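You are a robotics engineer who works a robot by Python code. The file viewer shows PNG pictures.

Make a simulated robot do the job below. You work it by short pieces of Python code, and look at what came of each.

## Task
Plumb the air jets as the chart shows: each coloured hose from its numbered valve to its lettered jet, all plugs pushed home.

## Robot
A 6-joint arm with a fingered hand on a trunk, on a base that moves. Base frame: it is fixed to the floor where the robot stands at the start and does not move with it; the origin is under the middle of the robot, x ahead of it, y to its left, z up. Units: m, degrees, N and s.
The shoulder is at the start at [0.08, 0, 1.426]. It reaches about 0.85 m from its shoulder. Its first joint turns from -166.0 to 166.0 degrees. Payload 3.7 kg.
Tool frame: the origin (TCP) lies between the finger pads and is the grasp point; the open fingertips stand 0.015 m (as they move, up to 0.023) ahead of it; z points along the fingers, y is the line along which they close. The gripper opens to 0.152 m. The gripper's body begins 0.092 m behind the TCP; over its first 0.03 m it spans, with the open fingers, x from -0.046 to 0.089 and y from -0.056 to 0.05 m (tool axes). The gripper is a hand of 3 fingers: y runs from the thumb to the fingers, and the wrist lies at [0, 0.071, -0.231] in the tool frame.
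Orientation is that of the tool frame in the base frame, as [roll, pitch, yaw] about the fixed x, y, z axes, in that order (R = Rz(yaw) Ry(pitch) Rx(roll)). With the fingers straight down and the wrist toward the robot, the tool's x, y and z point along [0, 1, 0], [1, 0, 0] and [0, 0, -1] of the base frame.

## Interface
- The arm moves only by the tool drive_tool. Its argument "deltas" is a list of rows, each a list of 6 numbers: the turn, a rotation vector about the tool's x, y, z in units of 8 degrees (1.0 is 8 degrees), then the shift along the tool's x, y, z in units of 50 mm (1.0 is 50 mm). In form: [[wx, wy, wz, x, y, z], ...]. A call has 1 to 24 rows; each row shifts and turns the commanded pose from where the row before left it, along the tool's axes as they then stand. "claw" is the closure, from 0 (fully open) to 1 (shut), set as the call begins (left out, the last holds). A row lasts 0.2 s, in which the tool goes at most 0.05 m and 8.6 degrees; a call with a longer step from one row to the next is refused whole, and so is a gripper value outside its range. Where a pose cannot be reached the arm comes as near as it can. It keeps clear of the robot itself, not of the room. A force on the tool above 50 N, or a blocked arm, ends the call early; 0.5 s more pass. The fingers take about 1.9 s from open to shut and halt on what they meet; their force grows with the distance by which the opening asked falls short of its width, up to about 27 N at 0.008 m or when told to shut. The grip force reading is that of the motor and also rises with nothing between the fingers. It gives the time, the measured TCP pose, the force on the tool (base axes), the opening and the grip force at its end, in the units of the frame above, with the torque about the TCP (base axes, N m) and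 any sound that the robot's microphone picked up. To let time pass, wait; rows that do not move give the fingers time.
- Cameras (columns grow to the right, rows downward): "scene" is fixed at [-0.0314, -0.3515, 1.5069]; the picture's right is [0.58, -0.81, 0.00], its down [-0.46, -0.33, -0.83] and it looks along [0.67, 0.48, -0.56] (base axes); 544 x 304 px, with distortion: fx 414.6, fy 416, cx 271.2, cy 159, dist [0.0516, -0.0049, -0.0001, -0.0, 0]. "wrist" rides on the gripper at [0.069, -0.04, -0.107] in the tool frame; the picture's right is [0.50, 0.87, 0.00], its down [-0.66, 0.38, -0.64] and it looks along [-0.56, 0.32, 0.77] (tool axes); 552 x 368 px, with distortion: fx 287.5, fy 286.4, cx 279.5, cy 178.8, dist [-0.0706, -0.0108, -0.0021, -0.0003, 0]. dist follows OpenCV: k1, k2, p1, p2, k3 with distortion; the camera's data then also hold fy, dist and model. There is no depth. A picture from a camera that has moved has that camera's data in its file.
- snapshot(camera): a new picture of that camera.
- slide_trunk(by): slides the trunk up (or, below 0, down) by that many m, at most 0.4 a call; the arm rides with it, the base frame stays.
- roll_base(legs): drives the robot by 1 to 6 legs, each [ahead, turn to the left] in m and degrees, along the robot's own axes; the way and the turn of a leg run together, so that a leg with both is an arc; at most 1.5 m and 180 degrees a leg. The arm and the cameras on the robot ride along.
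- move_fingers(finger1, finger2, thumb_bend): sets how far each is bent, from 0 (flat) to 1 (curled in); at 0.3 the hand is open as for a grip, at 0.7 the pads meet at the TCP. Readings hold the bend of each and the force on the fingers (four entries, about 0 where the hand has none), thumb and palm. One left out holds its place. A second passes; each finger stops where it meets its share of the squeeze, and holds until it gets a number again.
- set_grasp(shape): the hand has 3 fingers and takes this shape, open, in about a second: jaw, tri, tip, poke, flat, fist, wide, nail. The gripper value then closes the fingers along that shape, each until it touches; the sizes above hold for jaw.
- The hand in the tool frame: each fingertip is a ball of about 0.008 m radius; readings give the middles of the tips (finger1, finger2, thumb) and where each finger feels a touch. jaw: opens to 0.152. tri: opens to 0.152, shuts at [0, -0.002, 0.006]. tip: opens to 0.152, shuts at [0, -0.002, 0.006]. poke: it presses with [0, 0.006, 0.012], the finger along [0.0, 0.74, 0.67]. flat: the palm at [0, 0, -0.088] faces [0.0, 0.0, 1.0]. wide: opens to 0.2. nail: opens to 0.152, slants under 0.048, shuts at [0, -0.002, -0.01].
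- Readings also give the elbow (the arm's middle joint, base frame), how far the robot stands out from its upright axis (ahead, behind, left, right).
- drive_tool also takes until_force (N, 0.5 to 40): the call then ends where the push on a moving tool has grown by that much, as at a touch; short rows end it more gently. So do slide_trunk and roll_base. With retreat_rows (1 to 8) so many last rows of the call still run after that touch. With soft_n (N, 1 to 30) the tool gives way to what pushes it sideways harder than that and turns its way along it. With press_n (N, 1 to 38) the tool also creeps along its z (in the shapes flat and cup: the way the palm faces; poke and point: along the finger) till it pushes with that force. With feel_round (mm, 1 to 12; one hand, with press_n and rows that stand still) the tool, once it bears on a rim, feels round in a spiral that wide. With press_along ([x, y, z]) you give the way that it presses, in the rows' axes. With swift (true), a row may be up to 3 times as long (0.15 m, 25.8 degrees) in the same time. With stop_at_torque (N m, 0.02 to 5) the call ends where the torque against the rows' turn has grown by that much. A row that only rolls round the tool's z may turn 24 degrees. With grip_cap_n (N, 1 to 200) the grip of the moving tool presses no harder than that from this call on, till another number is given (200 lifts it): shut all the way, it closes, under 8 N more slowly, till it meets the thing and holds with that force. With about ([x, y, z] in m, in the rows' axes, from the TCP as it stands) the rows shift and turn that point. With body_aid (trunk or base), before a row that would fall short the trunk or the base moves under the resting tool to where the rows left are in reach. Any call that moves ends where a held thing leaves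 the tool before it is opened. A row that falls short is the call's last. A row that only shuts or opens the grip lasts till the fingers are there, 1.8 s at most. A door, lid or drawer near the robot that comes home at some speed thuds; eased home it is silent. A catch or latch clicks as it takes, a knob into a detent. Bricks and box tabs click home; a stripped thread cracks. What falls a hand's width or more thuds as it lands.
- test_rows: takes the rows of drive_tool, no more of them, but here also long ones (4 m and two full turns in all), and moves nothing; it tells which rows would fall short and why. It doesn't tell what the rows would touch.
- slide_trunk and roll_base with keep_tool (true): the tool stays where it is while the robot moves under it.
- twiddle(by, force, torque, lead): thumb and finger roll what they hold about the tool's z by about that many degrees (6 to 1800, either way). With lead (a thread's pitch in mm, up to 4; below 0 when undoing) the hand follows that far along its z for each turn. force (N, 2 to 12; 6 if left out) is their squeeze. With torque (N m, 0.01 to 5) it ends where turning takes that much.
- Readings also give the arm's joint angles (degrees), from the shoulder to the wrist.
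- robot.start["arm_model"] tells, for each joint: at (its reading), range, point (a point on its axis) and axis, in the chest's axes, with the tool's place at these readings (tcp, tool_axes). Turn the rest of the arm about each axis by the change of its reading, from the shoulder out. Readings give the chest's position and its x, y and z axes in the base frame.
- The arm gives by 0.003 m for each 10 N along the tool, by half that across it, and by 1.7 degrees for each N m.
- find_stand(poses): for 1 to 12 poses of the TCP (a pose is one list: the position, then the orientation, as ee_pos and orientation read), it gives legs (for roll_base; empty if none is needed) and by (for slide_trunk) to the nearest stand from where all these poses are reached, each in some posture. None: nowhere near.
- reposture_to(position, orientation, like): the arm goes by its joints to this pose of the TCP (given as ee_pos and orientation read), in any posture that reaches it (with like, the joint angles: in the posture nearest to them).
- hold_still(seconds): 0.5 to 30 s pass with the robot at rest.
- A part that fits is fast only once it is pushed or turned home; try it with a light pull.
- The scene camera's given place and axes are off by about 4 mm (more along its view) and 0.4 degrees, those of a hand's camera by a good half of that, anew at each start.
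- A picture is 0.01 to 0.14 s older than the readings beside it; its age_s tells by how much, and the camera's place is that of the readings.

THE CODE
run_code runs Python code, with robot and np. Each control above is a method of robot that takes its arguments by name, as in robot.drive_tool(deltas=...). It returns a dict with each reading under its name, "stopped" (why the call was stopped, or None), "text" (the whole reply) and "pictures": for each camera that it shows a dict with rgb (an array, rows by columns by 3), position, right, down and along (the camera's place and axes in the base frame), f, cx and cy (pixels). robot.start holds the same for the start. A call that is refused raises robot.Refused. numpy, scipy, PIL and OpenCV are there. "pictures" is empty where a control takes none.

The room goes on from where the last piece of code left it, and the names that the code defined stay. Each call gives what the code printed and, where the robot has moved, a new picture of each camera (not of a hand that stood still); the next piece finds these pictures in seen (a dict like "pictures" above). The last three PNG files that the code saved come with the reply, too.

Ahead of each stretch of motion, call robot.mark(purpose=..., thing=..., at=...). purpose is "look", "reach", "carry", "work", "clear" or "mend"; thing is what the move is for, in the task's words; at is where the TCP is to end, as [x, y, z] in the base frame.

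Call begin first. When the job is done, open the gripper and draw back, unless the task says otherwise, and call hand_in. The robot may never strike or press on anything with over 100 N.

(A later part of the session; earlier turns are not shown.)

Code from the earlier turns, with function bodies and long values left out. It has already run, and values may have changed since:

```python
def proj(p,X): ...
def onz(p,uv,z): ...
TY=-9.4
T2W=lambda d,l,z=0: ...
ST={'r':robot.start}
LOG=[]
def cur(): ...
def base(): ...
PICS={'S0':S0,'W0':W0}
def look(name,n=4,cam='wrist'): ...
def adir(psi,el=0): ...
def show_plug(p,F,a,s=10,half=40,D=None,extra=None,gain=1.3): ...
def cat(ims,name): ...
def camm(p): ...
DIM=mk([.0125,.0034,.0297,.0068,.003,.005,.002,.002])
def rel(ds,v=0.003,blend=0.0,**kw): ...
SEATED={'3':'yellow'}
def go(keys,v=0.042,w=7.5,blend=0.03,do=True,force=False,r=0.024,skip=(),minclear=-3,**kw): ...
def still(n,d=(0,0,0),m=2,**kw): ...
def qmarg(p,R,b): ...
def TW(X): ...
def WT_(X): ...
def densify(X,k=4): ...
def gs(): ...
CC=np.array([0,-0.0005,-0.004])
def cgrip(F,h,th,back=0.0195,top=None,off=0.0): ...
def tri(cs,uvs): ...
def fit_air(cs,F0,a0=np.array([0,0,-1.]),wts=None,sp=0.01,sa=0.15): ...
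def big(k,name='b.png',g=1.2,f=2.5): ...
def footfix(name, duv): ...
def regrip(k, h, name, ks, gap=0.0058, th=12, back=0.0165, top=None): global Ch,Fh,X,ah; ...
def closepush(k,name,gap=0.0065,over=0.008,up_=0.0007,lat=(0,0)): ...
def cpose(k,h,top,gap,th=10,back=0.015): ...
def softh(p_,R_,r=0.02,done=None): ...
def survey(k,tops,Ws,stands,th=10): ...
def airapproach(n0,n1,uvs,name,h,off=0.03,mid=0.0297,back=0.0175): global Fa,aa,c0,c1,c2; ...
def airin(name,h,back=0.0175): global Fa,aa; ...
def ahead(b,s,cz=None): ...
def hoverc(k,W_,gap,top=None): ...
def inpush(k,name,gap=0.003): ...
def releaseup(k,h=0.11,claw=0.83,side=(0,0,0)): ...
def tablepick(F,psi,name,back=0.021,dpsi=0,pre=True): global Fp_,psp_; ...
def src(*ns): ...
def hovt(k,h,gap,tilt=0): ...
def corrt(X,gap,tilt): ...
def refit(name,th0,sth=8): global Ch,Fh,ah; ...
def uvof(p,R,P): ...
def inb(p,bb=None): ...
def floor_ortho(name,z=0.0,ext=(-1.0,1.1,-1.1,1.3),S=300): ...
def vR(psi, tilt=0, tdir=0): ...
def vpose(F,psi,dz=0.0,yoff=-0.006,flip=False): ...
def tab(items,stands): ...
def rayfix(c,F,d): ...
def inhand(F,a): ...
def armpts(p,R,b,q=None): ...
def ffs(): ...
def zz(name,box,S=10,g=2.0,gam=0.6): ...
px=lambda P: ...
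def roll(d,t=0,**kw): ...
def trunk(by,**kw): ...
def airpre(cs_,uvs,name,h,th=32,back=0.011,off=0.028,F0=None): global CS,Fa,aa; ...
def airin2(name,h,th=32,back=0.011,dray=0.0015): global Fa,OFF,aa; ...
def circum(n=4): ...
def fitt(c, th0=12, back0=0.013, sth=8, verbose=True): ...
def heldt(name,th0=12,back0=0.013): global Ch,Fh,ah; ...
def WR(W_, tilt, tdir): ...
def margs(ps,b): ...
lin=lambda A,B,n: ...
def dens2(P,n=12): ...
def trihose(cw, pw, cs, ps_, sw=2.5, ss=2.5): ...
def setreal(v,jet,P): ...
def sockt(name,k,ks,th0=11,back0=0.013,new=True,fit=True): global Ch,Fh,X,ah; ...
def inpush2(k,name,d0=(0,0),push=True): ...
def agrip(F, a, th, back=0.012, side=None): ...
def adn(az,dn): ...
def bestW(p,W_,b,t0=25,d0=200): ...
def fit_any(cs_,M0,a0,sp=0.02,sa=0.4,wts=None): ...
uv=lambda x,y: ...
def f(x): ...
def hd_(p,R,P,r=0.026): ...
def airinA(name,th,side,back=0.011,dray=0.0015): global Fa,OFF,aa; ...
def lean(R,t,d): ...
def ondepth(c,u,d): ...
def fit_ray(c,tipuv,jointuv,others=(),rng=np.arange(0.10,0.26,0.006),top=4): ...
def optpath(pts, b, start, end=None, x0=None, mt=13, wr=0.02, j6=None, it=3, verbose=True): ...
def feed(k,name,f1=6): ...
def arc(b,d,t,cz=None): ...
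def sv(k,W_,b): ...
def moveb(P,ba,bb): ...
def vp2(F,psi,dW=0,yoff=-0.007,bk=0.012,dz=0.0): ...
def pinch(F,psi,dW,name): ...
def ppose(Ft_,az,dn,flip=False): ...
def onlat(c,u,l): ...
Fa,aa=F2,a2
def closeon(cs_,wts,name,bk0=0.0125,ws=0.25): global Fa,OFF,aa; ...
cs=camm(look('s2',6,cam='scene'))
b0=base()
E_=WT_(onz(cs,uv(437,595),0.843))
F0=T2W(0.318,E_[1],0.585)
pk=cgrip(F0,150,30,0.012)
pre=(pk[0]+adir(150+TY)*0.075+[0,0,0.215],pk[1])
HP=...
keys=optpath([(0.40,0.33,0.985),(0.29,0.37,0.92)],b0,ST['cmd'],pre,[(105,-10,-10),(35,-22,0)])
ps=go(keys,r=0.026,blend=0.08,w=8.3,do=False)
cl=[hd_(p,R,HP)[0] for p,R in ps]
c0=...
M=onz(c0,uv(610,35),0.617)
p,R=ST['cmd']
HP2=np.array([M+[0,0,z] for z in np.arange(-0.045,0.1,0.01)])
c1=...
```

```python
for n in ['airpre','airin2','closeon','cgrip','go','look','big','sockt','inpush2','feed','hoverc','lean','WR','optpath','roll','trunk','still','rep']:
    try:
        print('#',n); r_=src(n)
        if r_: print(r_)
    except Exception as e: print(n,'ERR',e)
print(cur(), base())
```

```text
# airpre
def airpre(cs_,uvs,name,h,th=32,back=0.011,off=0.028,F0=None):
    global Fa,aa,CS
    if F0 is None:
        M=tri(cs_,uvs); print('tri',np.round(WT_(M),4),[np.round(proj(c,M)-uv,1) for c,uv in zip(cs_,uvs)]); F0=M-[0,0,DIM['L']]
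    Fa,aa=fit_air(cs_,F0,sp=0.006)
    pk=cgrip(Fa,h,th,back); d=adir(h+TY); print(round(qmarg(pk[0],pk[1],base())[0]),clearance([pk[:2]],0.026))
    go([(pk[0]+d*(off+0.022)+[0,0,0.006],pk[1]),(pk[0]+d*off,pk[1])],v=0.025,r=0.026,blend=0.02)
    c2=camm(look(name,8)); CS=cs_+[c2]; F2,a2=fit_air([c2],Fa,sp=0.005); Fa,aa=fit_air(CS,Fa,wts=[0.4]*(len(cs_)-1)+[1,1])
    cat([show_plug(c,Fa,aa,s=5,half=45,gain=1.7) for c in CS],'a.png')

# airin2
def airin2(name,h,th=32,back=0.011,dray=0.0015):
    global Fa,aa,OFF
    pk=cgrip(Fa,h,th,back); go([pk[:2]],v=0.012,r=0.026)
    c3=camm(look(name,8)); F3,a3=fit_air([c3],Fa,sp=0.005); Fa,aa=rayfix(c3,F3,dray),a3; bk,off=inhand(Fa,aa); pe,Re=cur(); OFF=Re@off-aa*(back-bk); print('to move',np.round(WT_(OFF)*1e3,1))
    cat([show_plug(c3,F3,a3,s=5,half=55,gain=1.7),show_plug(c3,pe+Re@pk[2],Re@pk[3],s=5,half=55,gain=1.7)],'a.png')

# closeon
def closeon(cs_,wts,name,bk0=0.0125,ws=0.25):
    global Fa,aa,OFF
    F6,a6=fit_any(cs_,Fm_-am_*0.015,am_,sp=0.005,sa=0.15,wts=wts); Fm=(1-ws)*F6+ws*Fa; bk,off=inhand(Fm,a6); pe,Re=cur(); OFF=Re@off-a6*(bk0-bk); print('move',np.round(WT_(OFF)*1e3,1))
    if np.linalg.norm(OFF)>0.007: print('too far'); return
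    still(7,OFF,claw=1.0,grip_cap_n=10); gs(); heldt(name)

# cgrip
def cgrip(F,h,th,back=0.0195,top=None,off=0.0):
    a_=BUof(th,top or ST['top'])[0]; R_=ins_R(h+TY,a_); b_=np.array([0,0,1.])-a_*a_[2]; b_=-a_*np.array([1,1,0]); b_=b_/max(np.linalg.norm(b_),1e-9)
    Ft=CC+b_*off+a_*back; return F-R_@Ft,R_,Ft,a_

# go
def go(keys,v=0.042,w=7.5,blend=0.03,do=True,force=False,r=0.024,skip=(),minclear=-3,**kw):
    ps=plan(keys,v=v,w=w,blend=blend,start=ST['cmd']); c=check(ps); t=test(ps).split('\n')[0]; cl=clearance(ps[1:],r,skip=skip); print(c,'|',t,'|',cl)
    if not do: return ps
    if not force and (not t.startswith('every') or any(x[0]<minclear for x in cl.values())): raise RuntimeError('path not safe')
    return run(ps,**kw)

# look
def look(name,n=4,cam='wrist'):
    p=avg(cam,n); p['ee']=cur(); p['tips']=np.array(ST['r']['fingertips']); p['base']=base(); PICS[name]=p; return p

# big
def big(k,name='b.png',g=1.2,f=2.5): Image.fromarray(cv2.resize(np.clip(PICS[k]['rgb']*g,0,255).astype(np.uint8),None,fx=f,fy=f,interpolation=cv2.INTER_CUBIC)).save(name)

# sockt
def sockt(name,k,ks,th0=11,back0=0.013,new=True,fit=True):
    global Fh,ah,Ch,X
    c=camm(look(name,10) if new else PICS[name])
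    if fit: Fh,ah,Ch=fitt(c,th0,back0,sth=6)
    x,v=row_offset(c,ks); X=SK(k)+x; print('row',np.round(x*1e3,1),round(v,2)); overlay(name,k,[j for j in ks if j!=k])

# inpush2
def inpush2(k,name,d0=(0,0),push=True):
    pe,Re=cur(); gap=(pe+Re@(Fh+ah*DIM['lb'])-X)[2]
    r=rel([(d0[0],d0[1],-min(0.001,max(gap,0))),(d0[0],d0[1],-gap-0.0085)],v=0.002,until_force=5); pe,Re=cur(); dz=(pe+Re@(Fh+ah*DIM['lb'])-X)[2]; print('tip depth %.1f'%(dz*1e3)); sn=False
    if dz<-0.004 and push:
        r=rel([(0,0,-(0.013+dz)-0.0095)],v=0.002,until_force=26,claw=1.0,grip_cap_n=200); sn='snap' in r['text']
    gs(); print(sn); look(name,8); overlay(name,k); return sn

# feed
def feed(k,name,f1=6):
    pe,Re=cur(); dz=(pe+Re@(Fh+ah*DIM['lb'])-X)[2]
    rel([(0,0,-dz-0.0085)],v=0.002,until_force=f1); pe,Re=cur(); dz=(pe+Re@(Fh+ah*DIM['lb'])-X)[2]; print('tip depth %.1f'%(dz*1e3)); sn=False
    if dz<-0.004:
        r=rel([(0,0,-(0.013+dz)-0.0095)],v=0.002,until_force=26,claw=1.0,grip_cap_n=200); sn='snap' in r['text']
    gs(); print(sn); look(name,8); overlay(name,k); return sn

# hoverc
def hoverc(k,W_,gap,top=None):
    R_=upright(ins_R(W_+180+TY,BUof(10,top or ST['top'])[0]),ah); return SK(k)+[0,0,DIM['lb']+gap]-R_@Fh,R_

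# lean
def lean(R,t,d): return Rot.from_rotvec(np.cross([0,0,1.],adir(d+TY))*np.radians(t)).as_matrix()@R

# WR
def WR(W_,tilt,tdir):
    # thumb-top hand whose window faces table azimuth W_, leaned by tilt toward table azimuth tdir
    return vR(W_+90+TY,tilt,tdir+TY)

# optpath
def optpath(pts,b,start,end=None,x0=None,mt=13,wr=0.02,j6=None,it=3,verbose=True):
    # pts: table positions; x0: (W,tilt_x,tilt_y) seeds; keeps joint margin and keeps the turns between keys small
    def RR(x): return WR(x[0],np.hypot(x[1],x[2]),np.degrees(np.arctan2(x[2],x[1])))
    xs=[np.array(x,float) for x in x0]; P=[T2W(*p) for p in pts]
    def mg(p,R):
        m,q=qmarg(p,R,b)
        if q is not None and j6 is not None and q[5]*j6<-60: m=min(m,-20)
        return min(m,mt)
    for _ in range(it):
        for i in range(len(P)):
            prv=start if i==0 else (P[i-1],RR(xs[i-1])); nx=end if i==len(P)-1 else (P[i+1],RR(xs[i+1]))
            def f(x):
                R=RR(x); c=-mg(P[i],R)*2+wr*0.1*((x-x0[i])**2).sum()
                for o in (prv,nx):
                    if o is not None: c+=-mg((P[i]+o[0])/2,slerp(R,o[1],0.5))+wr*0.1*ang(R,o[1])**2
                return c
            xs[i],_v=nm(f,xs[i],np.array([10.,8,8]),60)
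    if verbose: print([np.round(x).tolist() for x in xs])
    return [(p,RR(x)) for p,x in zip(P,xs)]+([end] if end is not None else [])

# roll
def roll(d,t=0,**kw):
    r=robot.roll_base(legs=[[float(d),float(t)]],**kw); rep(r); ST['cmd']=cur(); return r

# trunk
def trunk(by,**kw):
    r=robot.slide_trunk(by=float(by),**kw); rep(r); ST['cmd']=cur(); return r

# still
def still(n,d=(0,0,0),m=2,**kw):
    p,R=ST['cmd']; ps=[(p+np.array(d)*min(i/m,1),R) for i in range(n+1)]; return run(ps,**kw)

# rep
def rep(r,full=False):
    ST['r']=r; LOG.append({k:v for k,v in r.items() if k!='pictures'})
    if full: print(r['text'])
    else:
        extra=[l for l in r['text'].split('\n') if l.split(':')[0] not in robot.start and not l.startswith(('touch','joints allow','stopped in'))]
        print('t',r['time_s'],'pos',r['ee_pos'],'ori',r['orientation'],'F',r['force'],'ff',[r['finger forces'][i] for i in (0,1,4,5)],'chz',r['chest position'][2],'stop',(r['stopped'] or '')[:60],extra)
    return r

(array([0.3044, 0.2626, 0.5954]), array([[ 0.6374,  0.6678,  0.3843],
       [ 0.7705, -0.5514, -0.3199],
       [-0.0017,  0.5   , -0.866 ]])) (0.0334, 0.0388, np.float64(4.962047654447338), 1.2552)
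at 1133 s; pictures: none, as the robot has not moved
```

```python
big('q0','a.png'); big('q1','b.png')
M=tri([c0,c1],[uv(610,35),uv(962,468)]); print(np.round(WT_(M),4),[np.round(proj(c,M)-u,1) for c,u in zip([c0,c1],[uv(610,35),uv(962,468)])]); print(DIM, np.round(WT_(cur()[0]),4))
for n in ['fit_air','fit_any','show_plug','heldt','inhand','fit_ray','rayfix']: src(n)
```

```text
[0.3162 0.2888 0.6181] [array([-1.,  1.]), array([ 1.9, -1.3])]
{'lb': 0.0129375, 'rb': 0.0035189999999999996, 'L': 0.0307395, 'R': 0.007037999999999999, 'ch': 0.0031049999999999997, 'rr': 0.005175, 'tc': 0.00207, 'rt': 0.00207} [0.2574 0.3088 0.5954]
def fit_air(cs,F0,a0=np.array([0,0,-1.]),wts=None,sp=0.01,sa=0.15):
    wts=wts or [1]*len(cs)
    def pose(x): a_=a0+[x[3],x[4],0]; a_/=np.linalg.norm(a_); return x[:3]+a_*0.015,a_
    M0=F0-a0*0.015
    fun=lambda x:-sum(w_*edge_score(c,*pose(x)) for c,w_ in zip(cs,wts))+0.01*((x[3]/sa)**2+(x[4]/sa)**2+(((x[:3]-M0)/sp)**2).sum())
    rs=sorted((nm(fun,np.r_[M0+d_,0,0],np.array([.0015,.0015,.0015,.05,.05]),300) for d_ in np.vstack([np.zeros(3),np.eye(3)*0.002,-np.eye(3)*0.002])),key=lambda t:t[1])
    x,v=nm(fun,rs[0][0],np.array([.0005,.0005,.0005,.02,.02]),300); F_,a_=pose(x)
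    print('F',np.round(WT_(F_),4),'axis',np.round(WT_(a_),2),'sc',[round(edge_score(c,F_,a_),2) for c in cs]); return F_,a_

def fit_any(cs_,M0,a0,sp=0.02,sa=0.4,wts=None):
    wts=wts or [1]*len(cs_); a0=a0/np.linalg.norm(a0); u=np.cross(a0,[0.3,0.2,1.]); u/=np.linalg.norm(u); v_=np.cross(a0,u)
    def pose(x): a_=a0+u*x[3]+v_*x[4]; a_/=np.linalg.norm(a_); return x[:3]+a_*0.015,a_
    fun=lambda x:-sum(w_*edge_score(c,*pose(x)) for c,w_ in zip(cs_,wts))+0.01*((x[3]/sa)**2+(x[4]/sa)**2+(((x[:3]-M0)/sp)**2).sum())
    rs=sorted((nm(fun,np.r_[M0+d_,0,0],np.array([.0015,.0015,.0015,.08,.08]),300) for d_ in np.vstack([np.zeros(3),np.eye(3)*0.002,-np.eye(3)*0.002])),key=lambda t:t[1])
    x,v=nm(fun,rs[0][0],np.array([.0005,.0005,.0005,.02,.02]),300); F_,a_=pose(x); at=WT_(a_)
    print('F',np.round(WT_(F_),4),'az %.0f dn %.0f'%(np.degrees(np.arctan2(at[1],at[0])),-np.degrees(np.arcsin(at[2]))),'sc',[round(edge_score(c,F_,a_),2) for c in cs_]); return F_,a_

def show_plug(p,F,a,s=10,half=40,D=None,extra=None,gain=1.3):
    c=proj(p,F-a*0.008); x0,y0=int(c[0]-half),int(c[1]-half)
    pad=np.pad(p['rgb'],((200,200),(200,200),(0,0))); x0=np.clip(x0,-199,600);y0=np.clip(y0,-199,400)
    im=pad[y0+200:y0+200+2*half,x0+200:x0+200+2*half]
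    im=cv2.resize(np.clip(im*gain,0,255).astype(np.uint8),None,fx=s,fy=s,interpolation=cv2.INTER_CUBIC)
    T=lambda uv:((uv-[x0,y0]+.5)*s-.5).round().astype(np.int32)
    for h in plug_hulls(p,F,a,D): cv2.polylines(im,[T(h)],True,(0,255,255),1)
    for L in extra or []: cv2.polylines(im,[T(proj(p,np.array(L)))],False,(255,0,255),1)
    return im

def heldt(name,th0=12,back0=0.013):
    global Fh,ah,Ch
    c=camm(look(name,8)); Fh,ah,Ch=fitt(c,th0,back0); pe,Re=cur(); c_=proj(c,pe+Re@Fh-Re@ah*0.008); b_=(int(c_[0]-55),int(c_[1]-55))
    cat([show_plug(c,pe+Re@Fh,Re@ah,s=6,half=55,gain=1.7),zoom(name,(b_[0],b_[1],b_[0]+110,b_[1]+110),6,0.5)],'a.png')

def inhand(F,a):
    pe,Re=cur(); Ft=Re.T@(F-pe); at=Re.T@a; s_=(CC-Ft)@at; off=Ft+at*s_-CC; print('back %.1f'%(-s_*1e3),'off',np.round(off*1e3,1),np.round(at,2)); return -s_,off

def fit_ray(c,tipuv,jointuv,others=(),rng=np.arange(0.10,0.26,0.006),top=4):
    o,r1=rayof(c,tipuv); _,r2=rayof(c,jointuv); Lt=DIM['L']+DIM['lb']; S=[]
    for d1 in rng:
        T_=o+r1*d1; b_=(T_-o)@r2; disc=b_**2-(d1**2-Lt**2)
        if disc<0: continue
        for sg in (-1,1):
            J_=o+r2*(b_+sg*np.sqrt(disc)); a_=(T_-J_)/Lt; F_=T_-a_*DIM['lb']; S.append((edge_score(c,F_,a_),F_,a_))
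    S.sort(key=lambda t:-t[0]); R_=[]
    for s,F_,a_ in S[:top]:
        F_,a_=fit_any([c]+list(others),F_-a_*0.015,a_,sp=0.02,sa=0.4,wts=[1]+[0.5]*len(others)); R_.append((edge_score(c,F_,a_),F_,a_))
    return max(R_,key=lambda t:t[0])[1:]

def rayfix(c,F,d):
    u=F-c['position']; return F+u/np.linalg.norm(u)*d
at 1133 s; pictures: a.png, b.png
```

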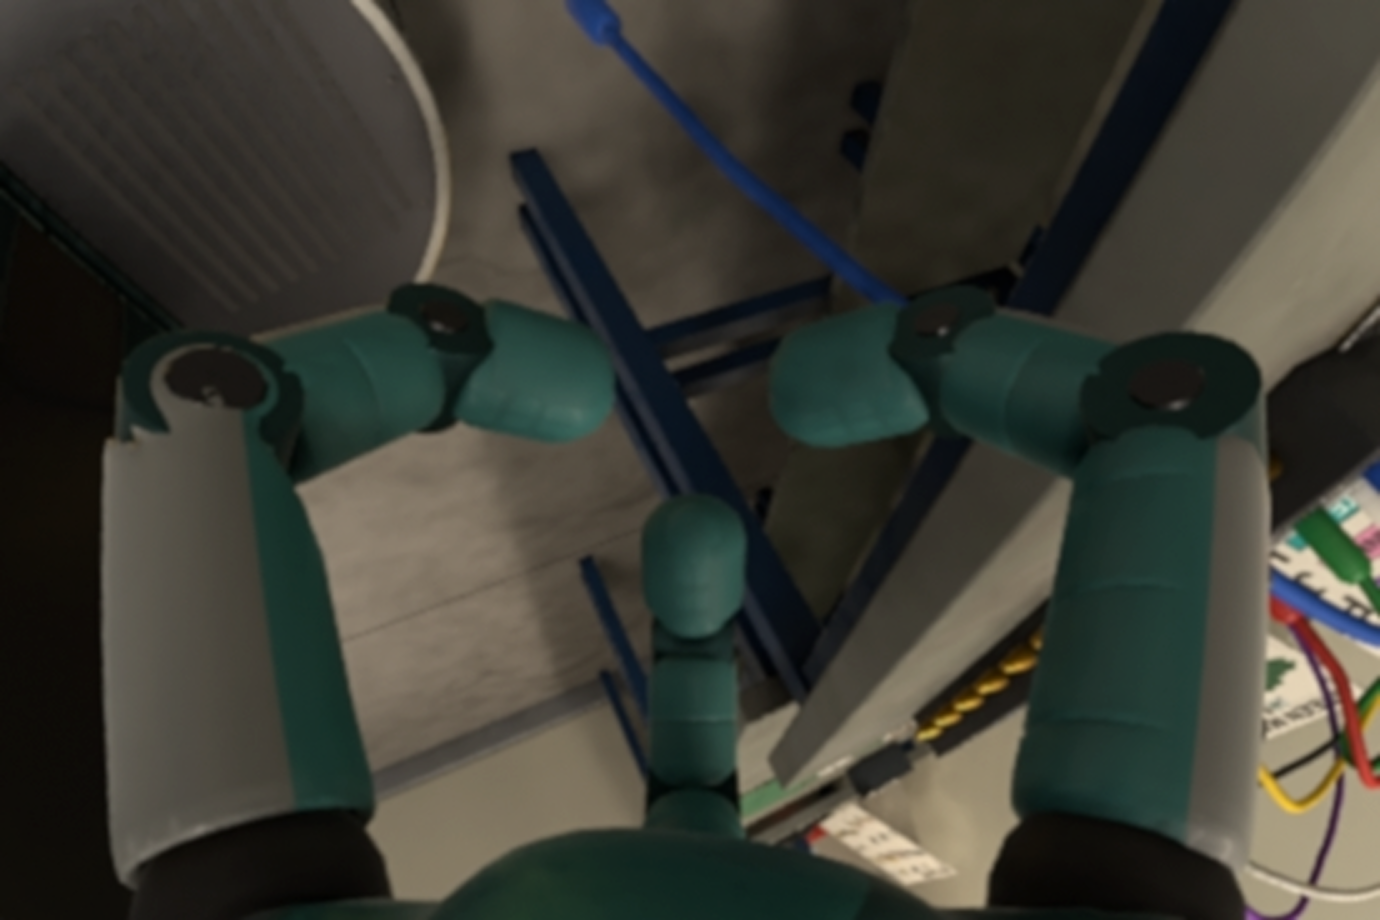

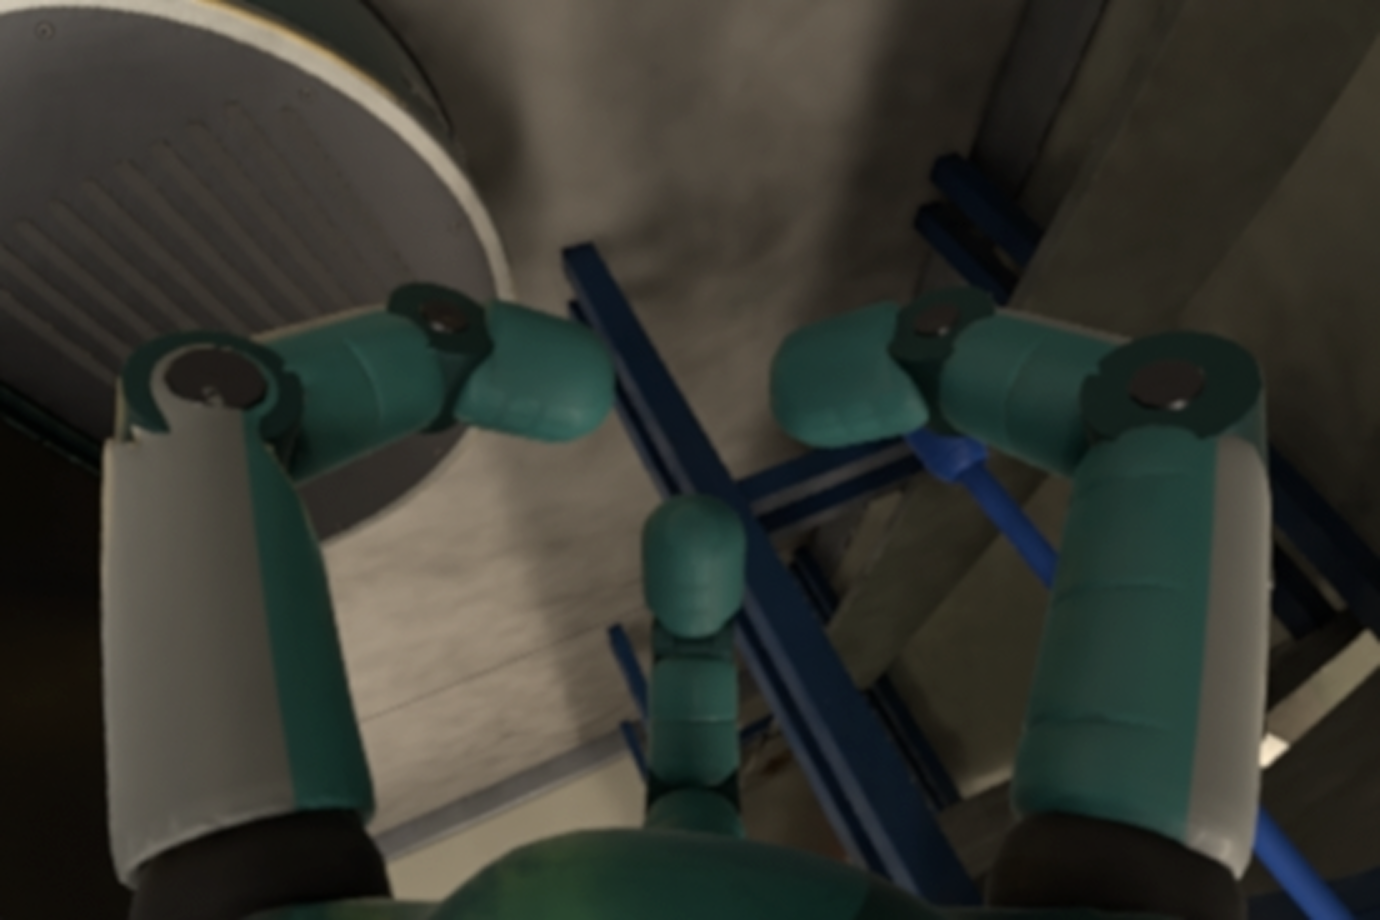

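```python
Ft_,at_=fit_air([c0,c1],M-[0,0,DIM['L']],sp=0.006)
print(np.round((Ft_-at_*DIM['L']-M)*1e3,1))
if np.linalg.norm(Ft_-at_*DIM['L']-M)<0.008:
    airpre([c0,c1],[uv(610,35),uv(962,468)],'q2',150,th=30,back=0.012)
else:
    cat([show_plug(c,Ft_,at_,s=5,half=45,gain=1.7) for c in (c0,c1)],'a.png')
```

```text
F [0.317  0.2862 0.5885] axis [-0.03 -0.06 -1.  ] sc [np.float64(1.31), np.float64(0.9)]
[ 1.6 -0.9  1. ]
tri [0.3162 0.2888 0.6181] [array([-1.,  1.]), array([ 1.9, -1.3])]
F [0.317  0.2862 0.5885] axis [-0.03 -0.06 -1.  ] sc [np.float64(1.31), np.float64(0.9)]
21 {'table': (21, 'wrist')}
rows 2 margin 35 maxstep 4 minJ6 78 end [-47.   2.  77.  10. -79.  89.] | every row is in reach | {}
t 1133.9 pos [0.3409, 0.2467, 0.5978] ori [150.0, 0.1, 50.5] F [0.2, -0.1, -0.3] ff [0.1, 0.0, 0.0, 0.0] chz 1.2552 stop  []
F [0.3178 0.2876 0.5875] axis [-0.01  0.01 -1.  ] sc [np.float64(1.88)]
F [0.3183 0.2865 0.5869] axis [-0.03  0.05 -1.  ] sc [np.float64(1.2), np.float64(0.94), np.float64(1.87)]
at 1134 s; pictures: scene, wrist, a.png
```

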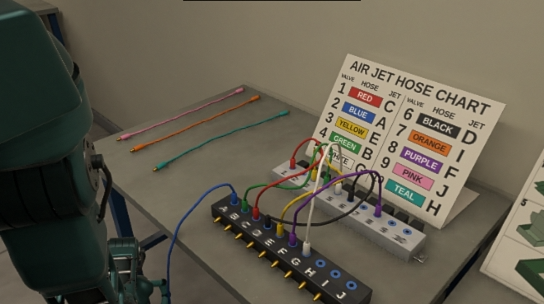

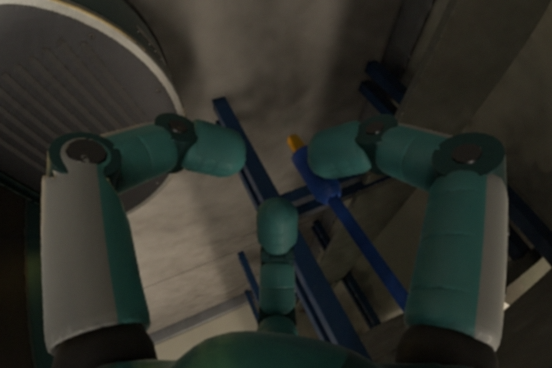

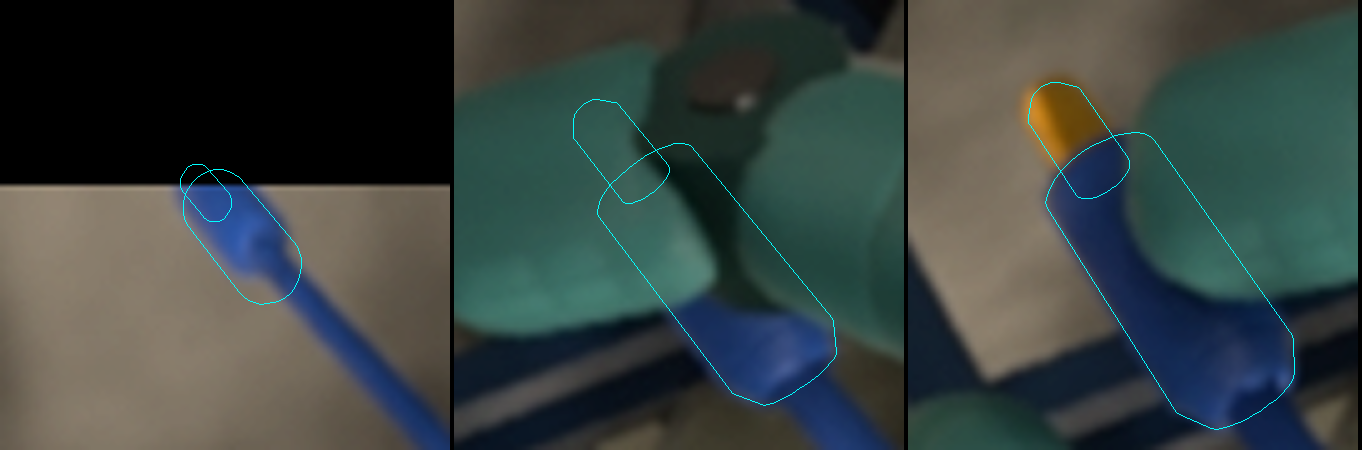

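```python
Fm_,am_=Fa.copy(),aa.copy()
airin2('q3',150,th=32,back=0.012)
```

```text
rows 4 margin 36 maxstep 1 minJ6 79 end [-43.   3.  76.   8. -79.  86.] | every row is in reach | {'table': (26, 'wrist')}
t 1135.2 pos [0.3621, 0.2291, 0.5963] ori [148.4, 0.0, 50.6] F [-1.2, -0.3, 0.4] ff [0.1, 0.0, 0.0, 0.1] chz 1.2552 stop  []
F [0.316  0.2867 0.5878] axis [-0.01  0.03 -1.  ] sc [np.float64(1.86)]
back 12.5 off [-1.6 -0.3 -0.1] [ 0.02 -0.55  0.84]
to move [-1.  -1.2 -0.6]
at 1135 s; pictures: scene, wrist, a.png
```

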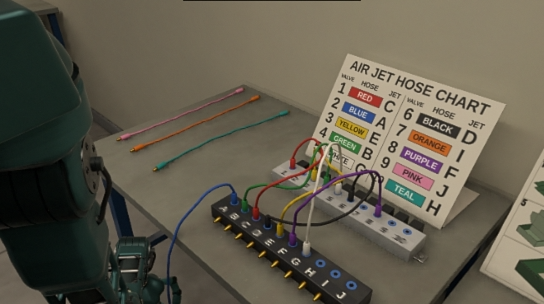

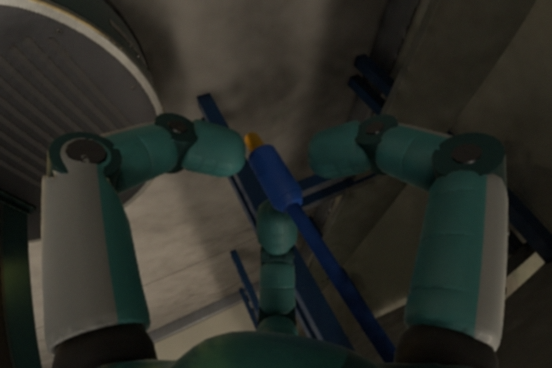

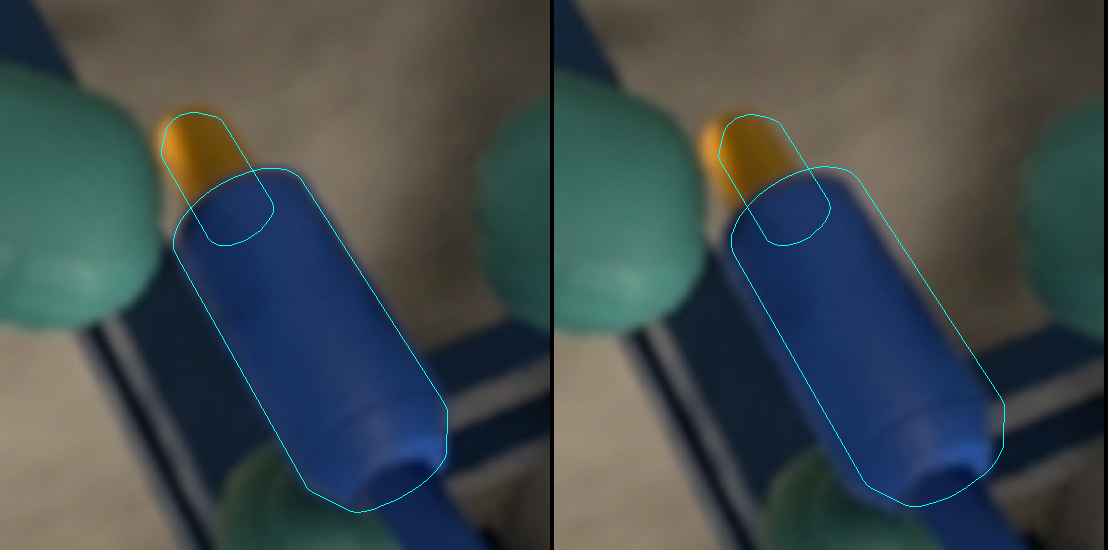

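```python
c3=camm(PICS['q3'])
closeon([c1,CS[-1],c3],[0.3,1,1],'q4')
```

```text
F [0.3164 0.2884 0.5884] az 111 dn 89 sc [np.float64(0.94), np.float64(1.65), np.float64(1.62)]
back 11.4 off [ 0.3 -1.2 -0.8] [ 0.01 -0.54  0.84]
move [-1.1  1.   1.1]
t 1137.3 pos [0.3617, 0.23, 0.5963] ori [148.5, 0.0, 50.7] F [-0.1, -0.4, -0.5] ff [5.9, 5.0, 5.1, 0.0] chz 1.2552 stop  ['mean force: [-0.05, 0.07, 0.33]']
[5.9, 5.0, 5.1] [[12.5, 6.7, -11.4], [-10.8, 5.7, -11.0], [-0.5, -15.7, -10.2]] [[7.0, 3.0, -11.4], [-4.1, 2.9, -11.5], [0.3, -10.1, -7.3]]
centre [  1.5  -2.4 -10.1] back 5.2 theta 19.0 ntilt -0.3 off 0.1 1.2 sc 1.54 tip [ 1.4 -9.2 13.2]
at 1137 s; pictures: scene, wrist, a.png
```

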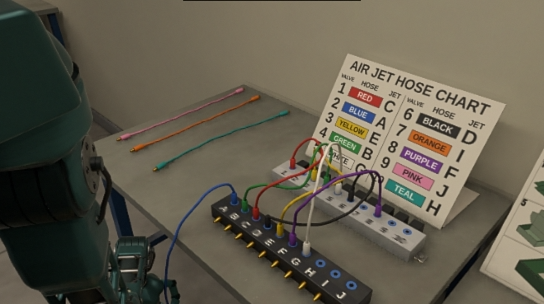

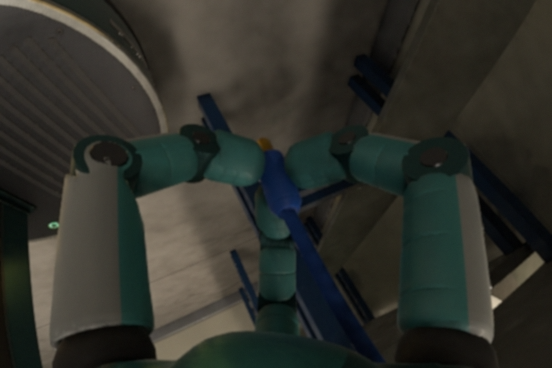

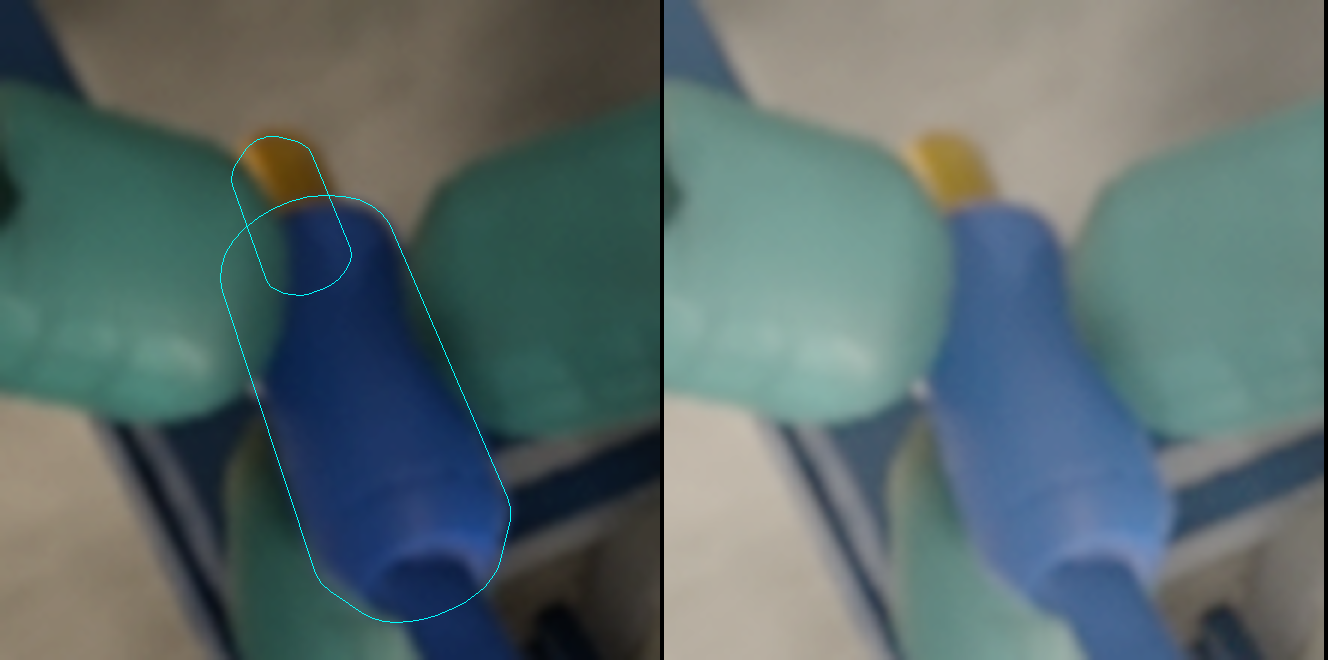

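```python
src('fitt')
c=camm(PICS['q4']); pe,Re=cur()
ims=[]
for th0,b0 in [(20,0.012),(28,0.012),(15,0.010)]:
    Fh,ah,Ch=fitt(c,th0,b0,sth=4); ims.append(show_plug(c,pe+Re@Fh,Re@ah,s=4,half=55,gain=1.7))
F6,a6=fit_any([c],Fm_-am_*0.015,am_,sp=0.004,sa=0.2); inhand(F6,a6); ims.append(show_plug(c,F6,a6,s=4,half=55,gain=1.7))
cat(ims,'a.png')
```

```text
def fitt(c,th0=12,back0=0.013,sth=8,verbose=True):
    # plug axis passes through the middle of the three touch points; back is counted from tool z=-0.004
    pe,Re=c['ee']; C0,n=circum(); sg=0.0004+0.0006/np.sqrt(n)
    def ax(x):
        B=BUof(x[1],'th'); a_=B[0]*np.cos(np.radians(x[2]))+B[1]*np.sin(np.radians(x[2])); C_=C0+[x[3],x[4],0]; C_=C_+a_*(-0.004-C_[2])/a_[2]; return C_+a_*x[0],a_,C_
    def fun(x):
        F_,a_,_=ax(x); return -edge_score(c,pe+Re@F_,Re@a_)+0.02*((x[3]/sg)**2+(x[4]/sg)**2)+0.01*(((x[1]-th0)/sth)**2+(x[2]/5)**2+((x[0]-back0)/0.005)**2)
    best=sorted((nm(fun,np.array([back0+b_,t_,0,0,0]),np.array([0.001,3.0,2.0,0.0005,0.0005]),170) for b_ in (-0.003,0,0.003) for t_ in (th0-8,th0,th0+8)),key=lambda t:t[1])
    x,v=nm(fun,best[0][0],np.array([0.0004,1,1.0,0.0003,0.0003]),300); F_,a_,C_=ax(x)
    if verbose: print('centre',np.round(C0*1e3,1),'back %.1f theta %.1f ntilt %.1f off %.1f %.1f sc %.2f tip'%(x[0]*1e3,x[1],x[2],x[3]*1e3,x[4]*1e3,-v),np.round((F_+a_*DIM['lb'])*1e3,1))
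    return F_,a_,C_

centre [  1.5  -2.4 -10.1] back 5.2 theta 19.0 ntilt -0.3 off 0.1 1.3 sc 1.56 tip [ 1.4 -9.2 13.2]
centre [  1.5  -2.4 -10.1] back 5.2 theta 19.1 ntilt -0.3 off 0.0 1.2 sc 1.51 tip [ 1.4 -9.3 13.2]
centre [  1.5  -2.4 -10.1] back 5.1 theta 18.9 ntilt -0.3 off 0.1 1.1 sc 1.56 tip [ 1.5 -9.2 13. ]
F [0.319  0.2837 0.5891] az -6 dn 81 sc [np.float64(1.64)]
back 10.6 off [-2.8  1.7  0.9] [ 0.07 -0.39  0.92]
at 1137 s; pictures: a.png
```

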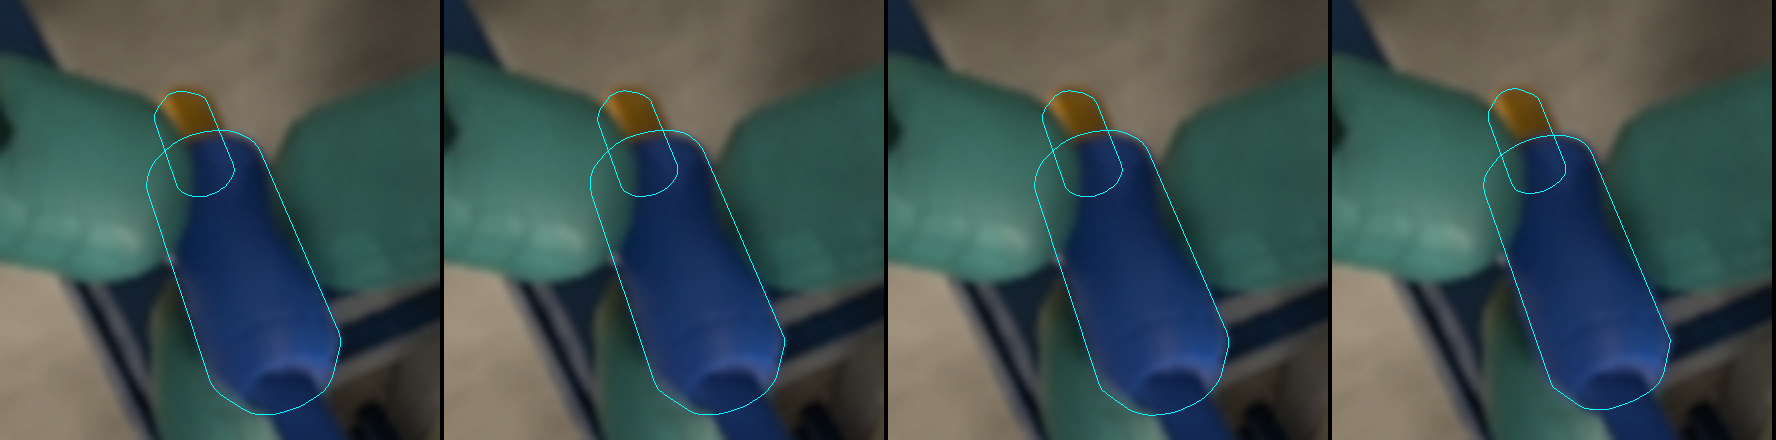

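```python
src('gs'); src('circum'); print(CC)
print([k for k in PICS][-70:])
for i,r in enumerate(LOG):
    if 'snap' in r.get('text',''):
        print(i,r['time_s'],r['finger forces'],[l for l in r['text'].split('\n') if l.startswith('touch')][:1])
Fh,ah,Ch=fitt(c,20,0.012); print(np.round(WT_(pe+Re@Fh),4))
```

```text
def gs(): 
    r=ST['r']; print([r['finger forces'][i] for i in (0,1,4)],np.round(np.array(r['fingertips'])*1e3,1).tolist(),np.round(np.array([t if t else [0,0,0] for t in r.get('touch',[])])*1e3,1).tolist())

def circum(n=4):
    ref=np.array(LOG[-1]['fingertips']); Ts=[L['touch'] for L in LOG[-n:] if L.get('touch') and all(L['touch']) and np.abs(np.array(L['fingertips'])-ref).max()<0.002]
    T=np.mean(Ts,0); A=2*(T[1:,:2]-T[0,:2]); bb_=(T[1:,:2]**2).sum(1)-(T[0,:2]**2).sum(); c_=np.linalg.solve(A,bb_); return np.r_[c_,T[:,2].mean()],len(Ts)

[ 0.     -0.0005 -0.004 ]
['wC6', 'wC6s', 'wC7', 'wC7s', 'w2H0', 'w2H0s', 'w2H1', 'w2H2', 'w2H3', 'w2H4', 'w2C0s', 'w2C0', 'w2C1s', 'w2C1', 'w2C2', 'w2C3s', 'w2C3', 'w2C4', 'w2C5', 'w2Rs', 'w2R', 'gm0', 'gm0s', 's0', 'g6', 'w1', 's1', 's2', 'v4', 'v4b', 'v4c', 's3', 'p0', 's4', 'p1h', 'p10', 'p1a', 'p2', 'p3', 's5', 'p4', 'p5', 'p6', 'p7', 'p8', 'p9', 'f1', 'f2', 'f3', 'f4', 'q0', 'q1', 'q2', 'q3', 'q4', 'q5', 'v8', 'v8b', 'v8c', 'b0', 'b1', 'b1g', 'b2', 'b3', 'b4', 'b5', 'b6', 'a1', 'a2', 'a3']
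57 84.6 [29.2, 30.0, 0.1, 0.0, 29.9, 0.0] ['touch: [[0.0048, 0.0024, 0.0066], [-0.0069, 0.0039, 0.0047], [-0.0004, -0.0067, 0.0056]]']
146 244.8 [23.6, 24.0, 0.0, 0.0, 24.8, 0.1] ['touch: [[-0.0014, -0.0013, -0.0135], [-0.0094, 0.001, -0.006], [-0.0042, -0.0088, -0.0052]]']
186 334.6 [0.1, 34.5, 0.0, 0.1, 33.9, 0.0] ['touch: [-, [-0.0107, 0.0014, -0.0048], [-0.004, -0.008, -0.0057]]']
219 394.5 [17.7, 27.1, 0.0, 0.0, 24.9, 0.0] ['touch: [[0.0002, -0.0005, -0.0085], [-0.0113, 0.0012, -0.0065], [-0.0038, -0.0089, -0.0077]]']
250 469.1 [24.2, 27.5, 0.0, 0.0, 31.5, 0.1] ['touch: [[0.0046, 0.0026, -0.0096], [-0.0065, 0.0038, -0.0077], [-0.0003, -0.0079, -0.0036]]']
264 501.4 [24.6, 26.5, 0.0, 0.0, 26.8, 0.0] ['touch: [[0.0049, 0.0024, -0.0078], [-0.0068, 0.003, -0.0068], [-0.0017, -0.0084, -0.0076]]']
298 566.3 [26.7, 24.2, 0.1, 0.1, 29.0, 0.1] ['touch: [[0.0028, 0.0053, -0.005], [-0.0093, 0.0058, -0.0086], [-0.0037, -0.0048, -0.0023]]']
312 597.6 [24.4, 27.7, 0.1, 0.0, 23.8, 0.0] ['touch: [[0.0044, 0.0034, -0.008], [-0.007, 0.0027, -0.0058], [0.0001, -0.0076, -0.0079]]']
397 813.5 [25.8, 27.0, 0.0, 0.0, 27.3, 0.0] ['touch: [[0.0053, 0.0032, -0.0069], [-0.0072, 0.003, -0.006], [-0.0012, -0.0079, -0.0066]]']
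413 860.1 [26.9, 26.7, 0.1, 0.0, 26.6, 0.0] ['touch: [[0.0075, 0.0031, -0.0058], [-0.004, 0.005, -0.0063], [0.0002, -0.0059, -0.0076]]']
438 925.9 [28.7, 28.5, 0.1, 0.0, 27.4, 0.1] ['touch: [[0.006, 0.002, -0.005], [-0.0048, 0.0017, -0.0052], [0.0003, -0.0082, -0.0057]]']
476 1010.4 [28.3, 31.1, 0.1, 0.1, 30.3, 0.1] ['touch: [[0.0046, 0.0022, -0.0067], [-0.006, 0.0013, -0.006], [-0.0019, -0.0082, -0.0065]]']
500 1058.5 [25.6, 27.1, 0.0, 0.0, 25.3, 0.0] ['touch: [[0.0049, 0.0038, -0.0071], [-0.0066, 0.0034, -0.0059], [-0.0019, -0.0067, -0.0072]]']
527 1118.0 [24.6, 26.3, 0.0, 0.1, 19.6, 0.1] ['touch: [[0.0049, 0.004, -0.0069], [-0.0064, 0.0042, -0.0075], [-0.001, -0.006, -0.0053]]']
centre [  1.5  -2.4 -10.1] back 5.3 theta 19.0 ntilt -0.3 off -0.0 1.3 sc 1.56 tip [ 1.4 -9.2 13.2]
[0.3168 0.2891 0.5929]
at 1137 s; pictures: none, as the robot has not moved
```

```python
robot.mark(purpose='mend',thing='blue hose free plug',at=[float(x) for x in cur()[0]+[0,0,0.003]])
still(5,(0,0,0.003),claw=0.80); c5=camm(look('bq5',8))
F3,a3=fit_air([c5],Fm_,sp=0.005); inhand(F3,a3); Fa,aa=rayfix(c5,F3,0.0),a3
cat([show_plug(c5,F3,a3,s=5,half=55,gain=1.7)],'a.png')
```

```text
t 1138.7 pos [0.3624, 0.2304, 0.5995] ori [148.5, 0.0, 50.7] F [0.5, 0.3, -0.7] ff [0.0, 0.0, 0.0, 0.0] chz 1.2552 stop  ['mean force: [-0.12, -0.12, 0.23]']
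F [0.3164 0.2854 0.5866] axis [ 0.02  0.03 -1.  ] sc [np.float64(1.9)]
back 15.9 off [-3.2 -0.1  0.1] [ 0.03 -0.52  0.85]
at 1139 s; pictures: scene, wrist, a.png
```

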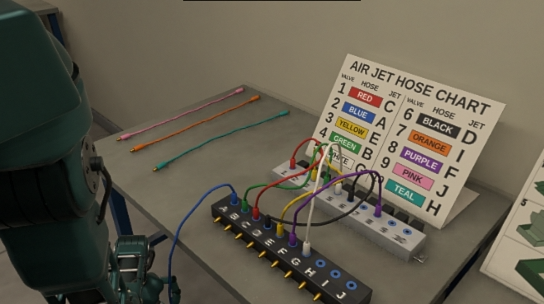

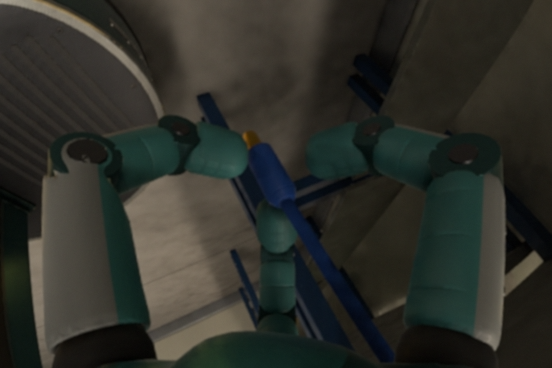

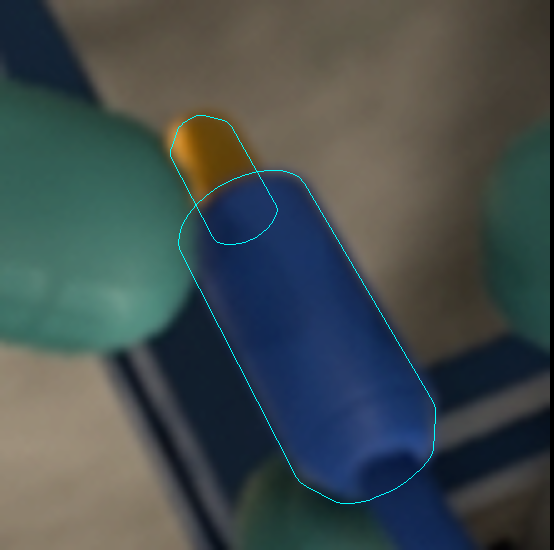

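```python
closeon([c1,CS[-1],c3,c5],[0.3,1,1,1],'bq6',bk0=0.017)
```

```text
F [0.3158 0.288  0.5885] az -43 dn 88 sc [np.float64(0.95), np.float64(1.29), np.float64(1.82), np.float64(1.76)]
back 14.6 off [-1.1 -1.6 -0.9] [-0.01 -0.5   0.87]
move [-2.2  0.   2.4]
t 1140.2 pos [0.3606, 0.2319, 0.6019] ori [148.5, 0.0, 50.7] F [-0.1, 0.5, -0.6] ff [7.2, 6.9, 3.9, 0.0] chz 1.2552 stop  ['mean force: [0.06, -0.17, 0.27]']
[7.2, 6.9, 3.9] [[11.9, 6.9, -10.4], [-10.8, 5.5, -11.2], [0.1, -13.2, -11.1]] [[7.2, 3.8, -11.8], [-6.1, 2.9, -12.6], [1.0, -7.3, -5.1]]
centre [ 0.8  0.1 -9.8] back 16.7 theta 12.4 ntilt -1.1 off 0.5 1.0 sc 1.62 tip [ 0.6 -6.6 24.9]
at 1140 s; pictures: scene, wrist, a.png
```

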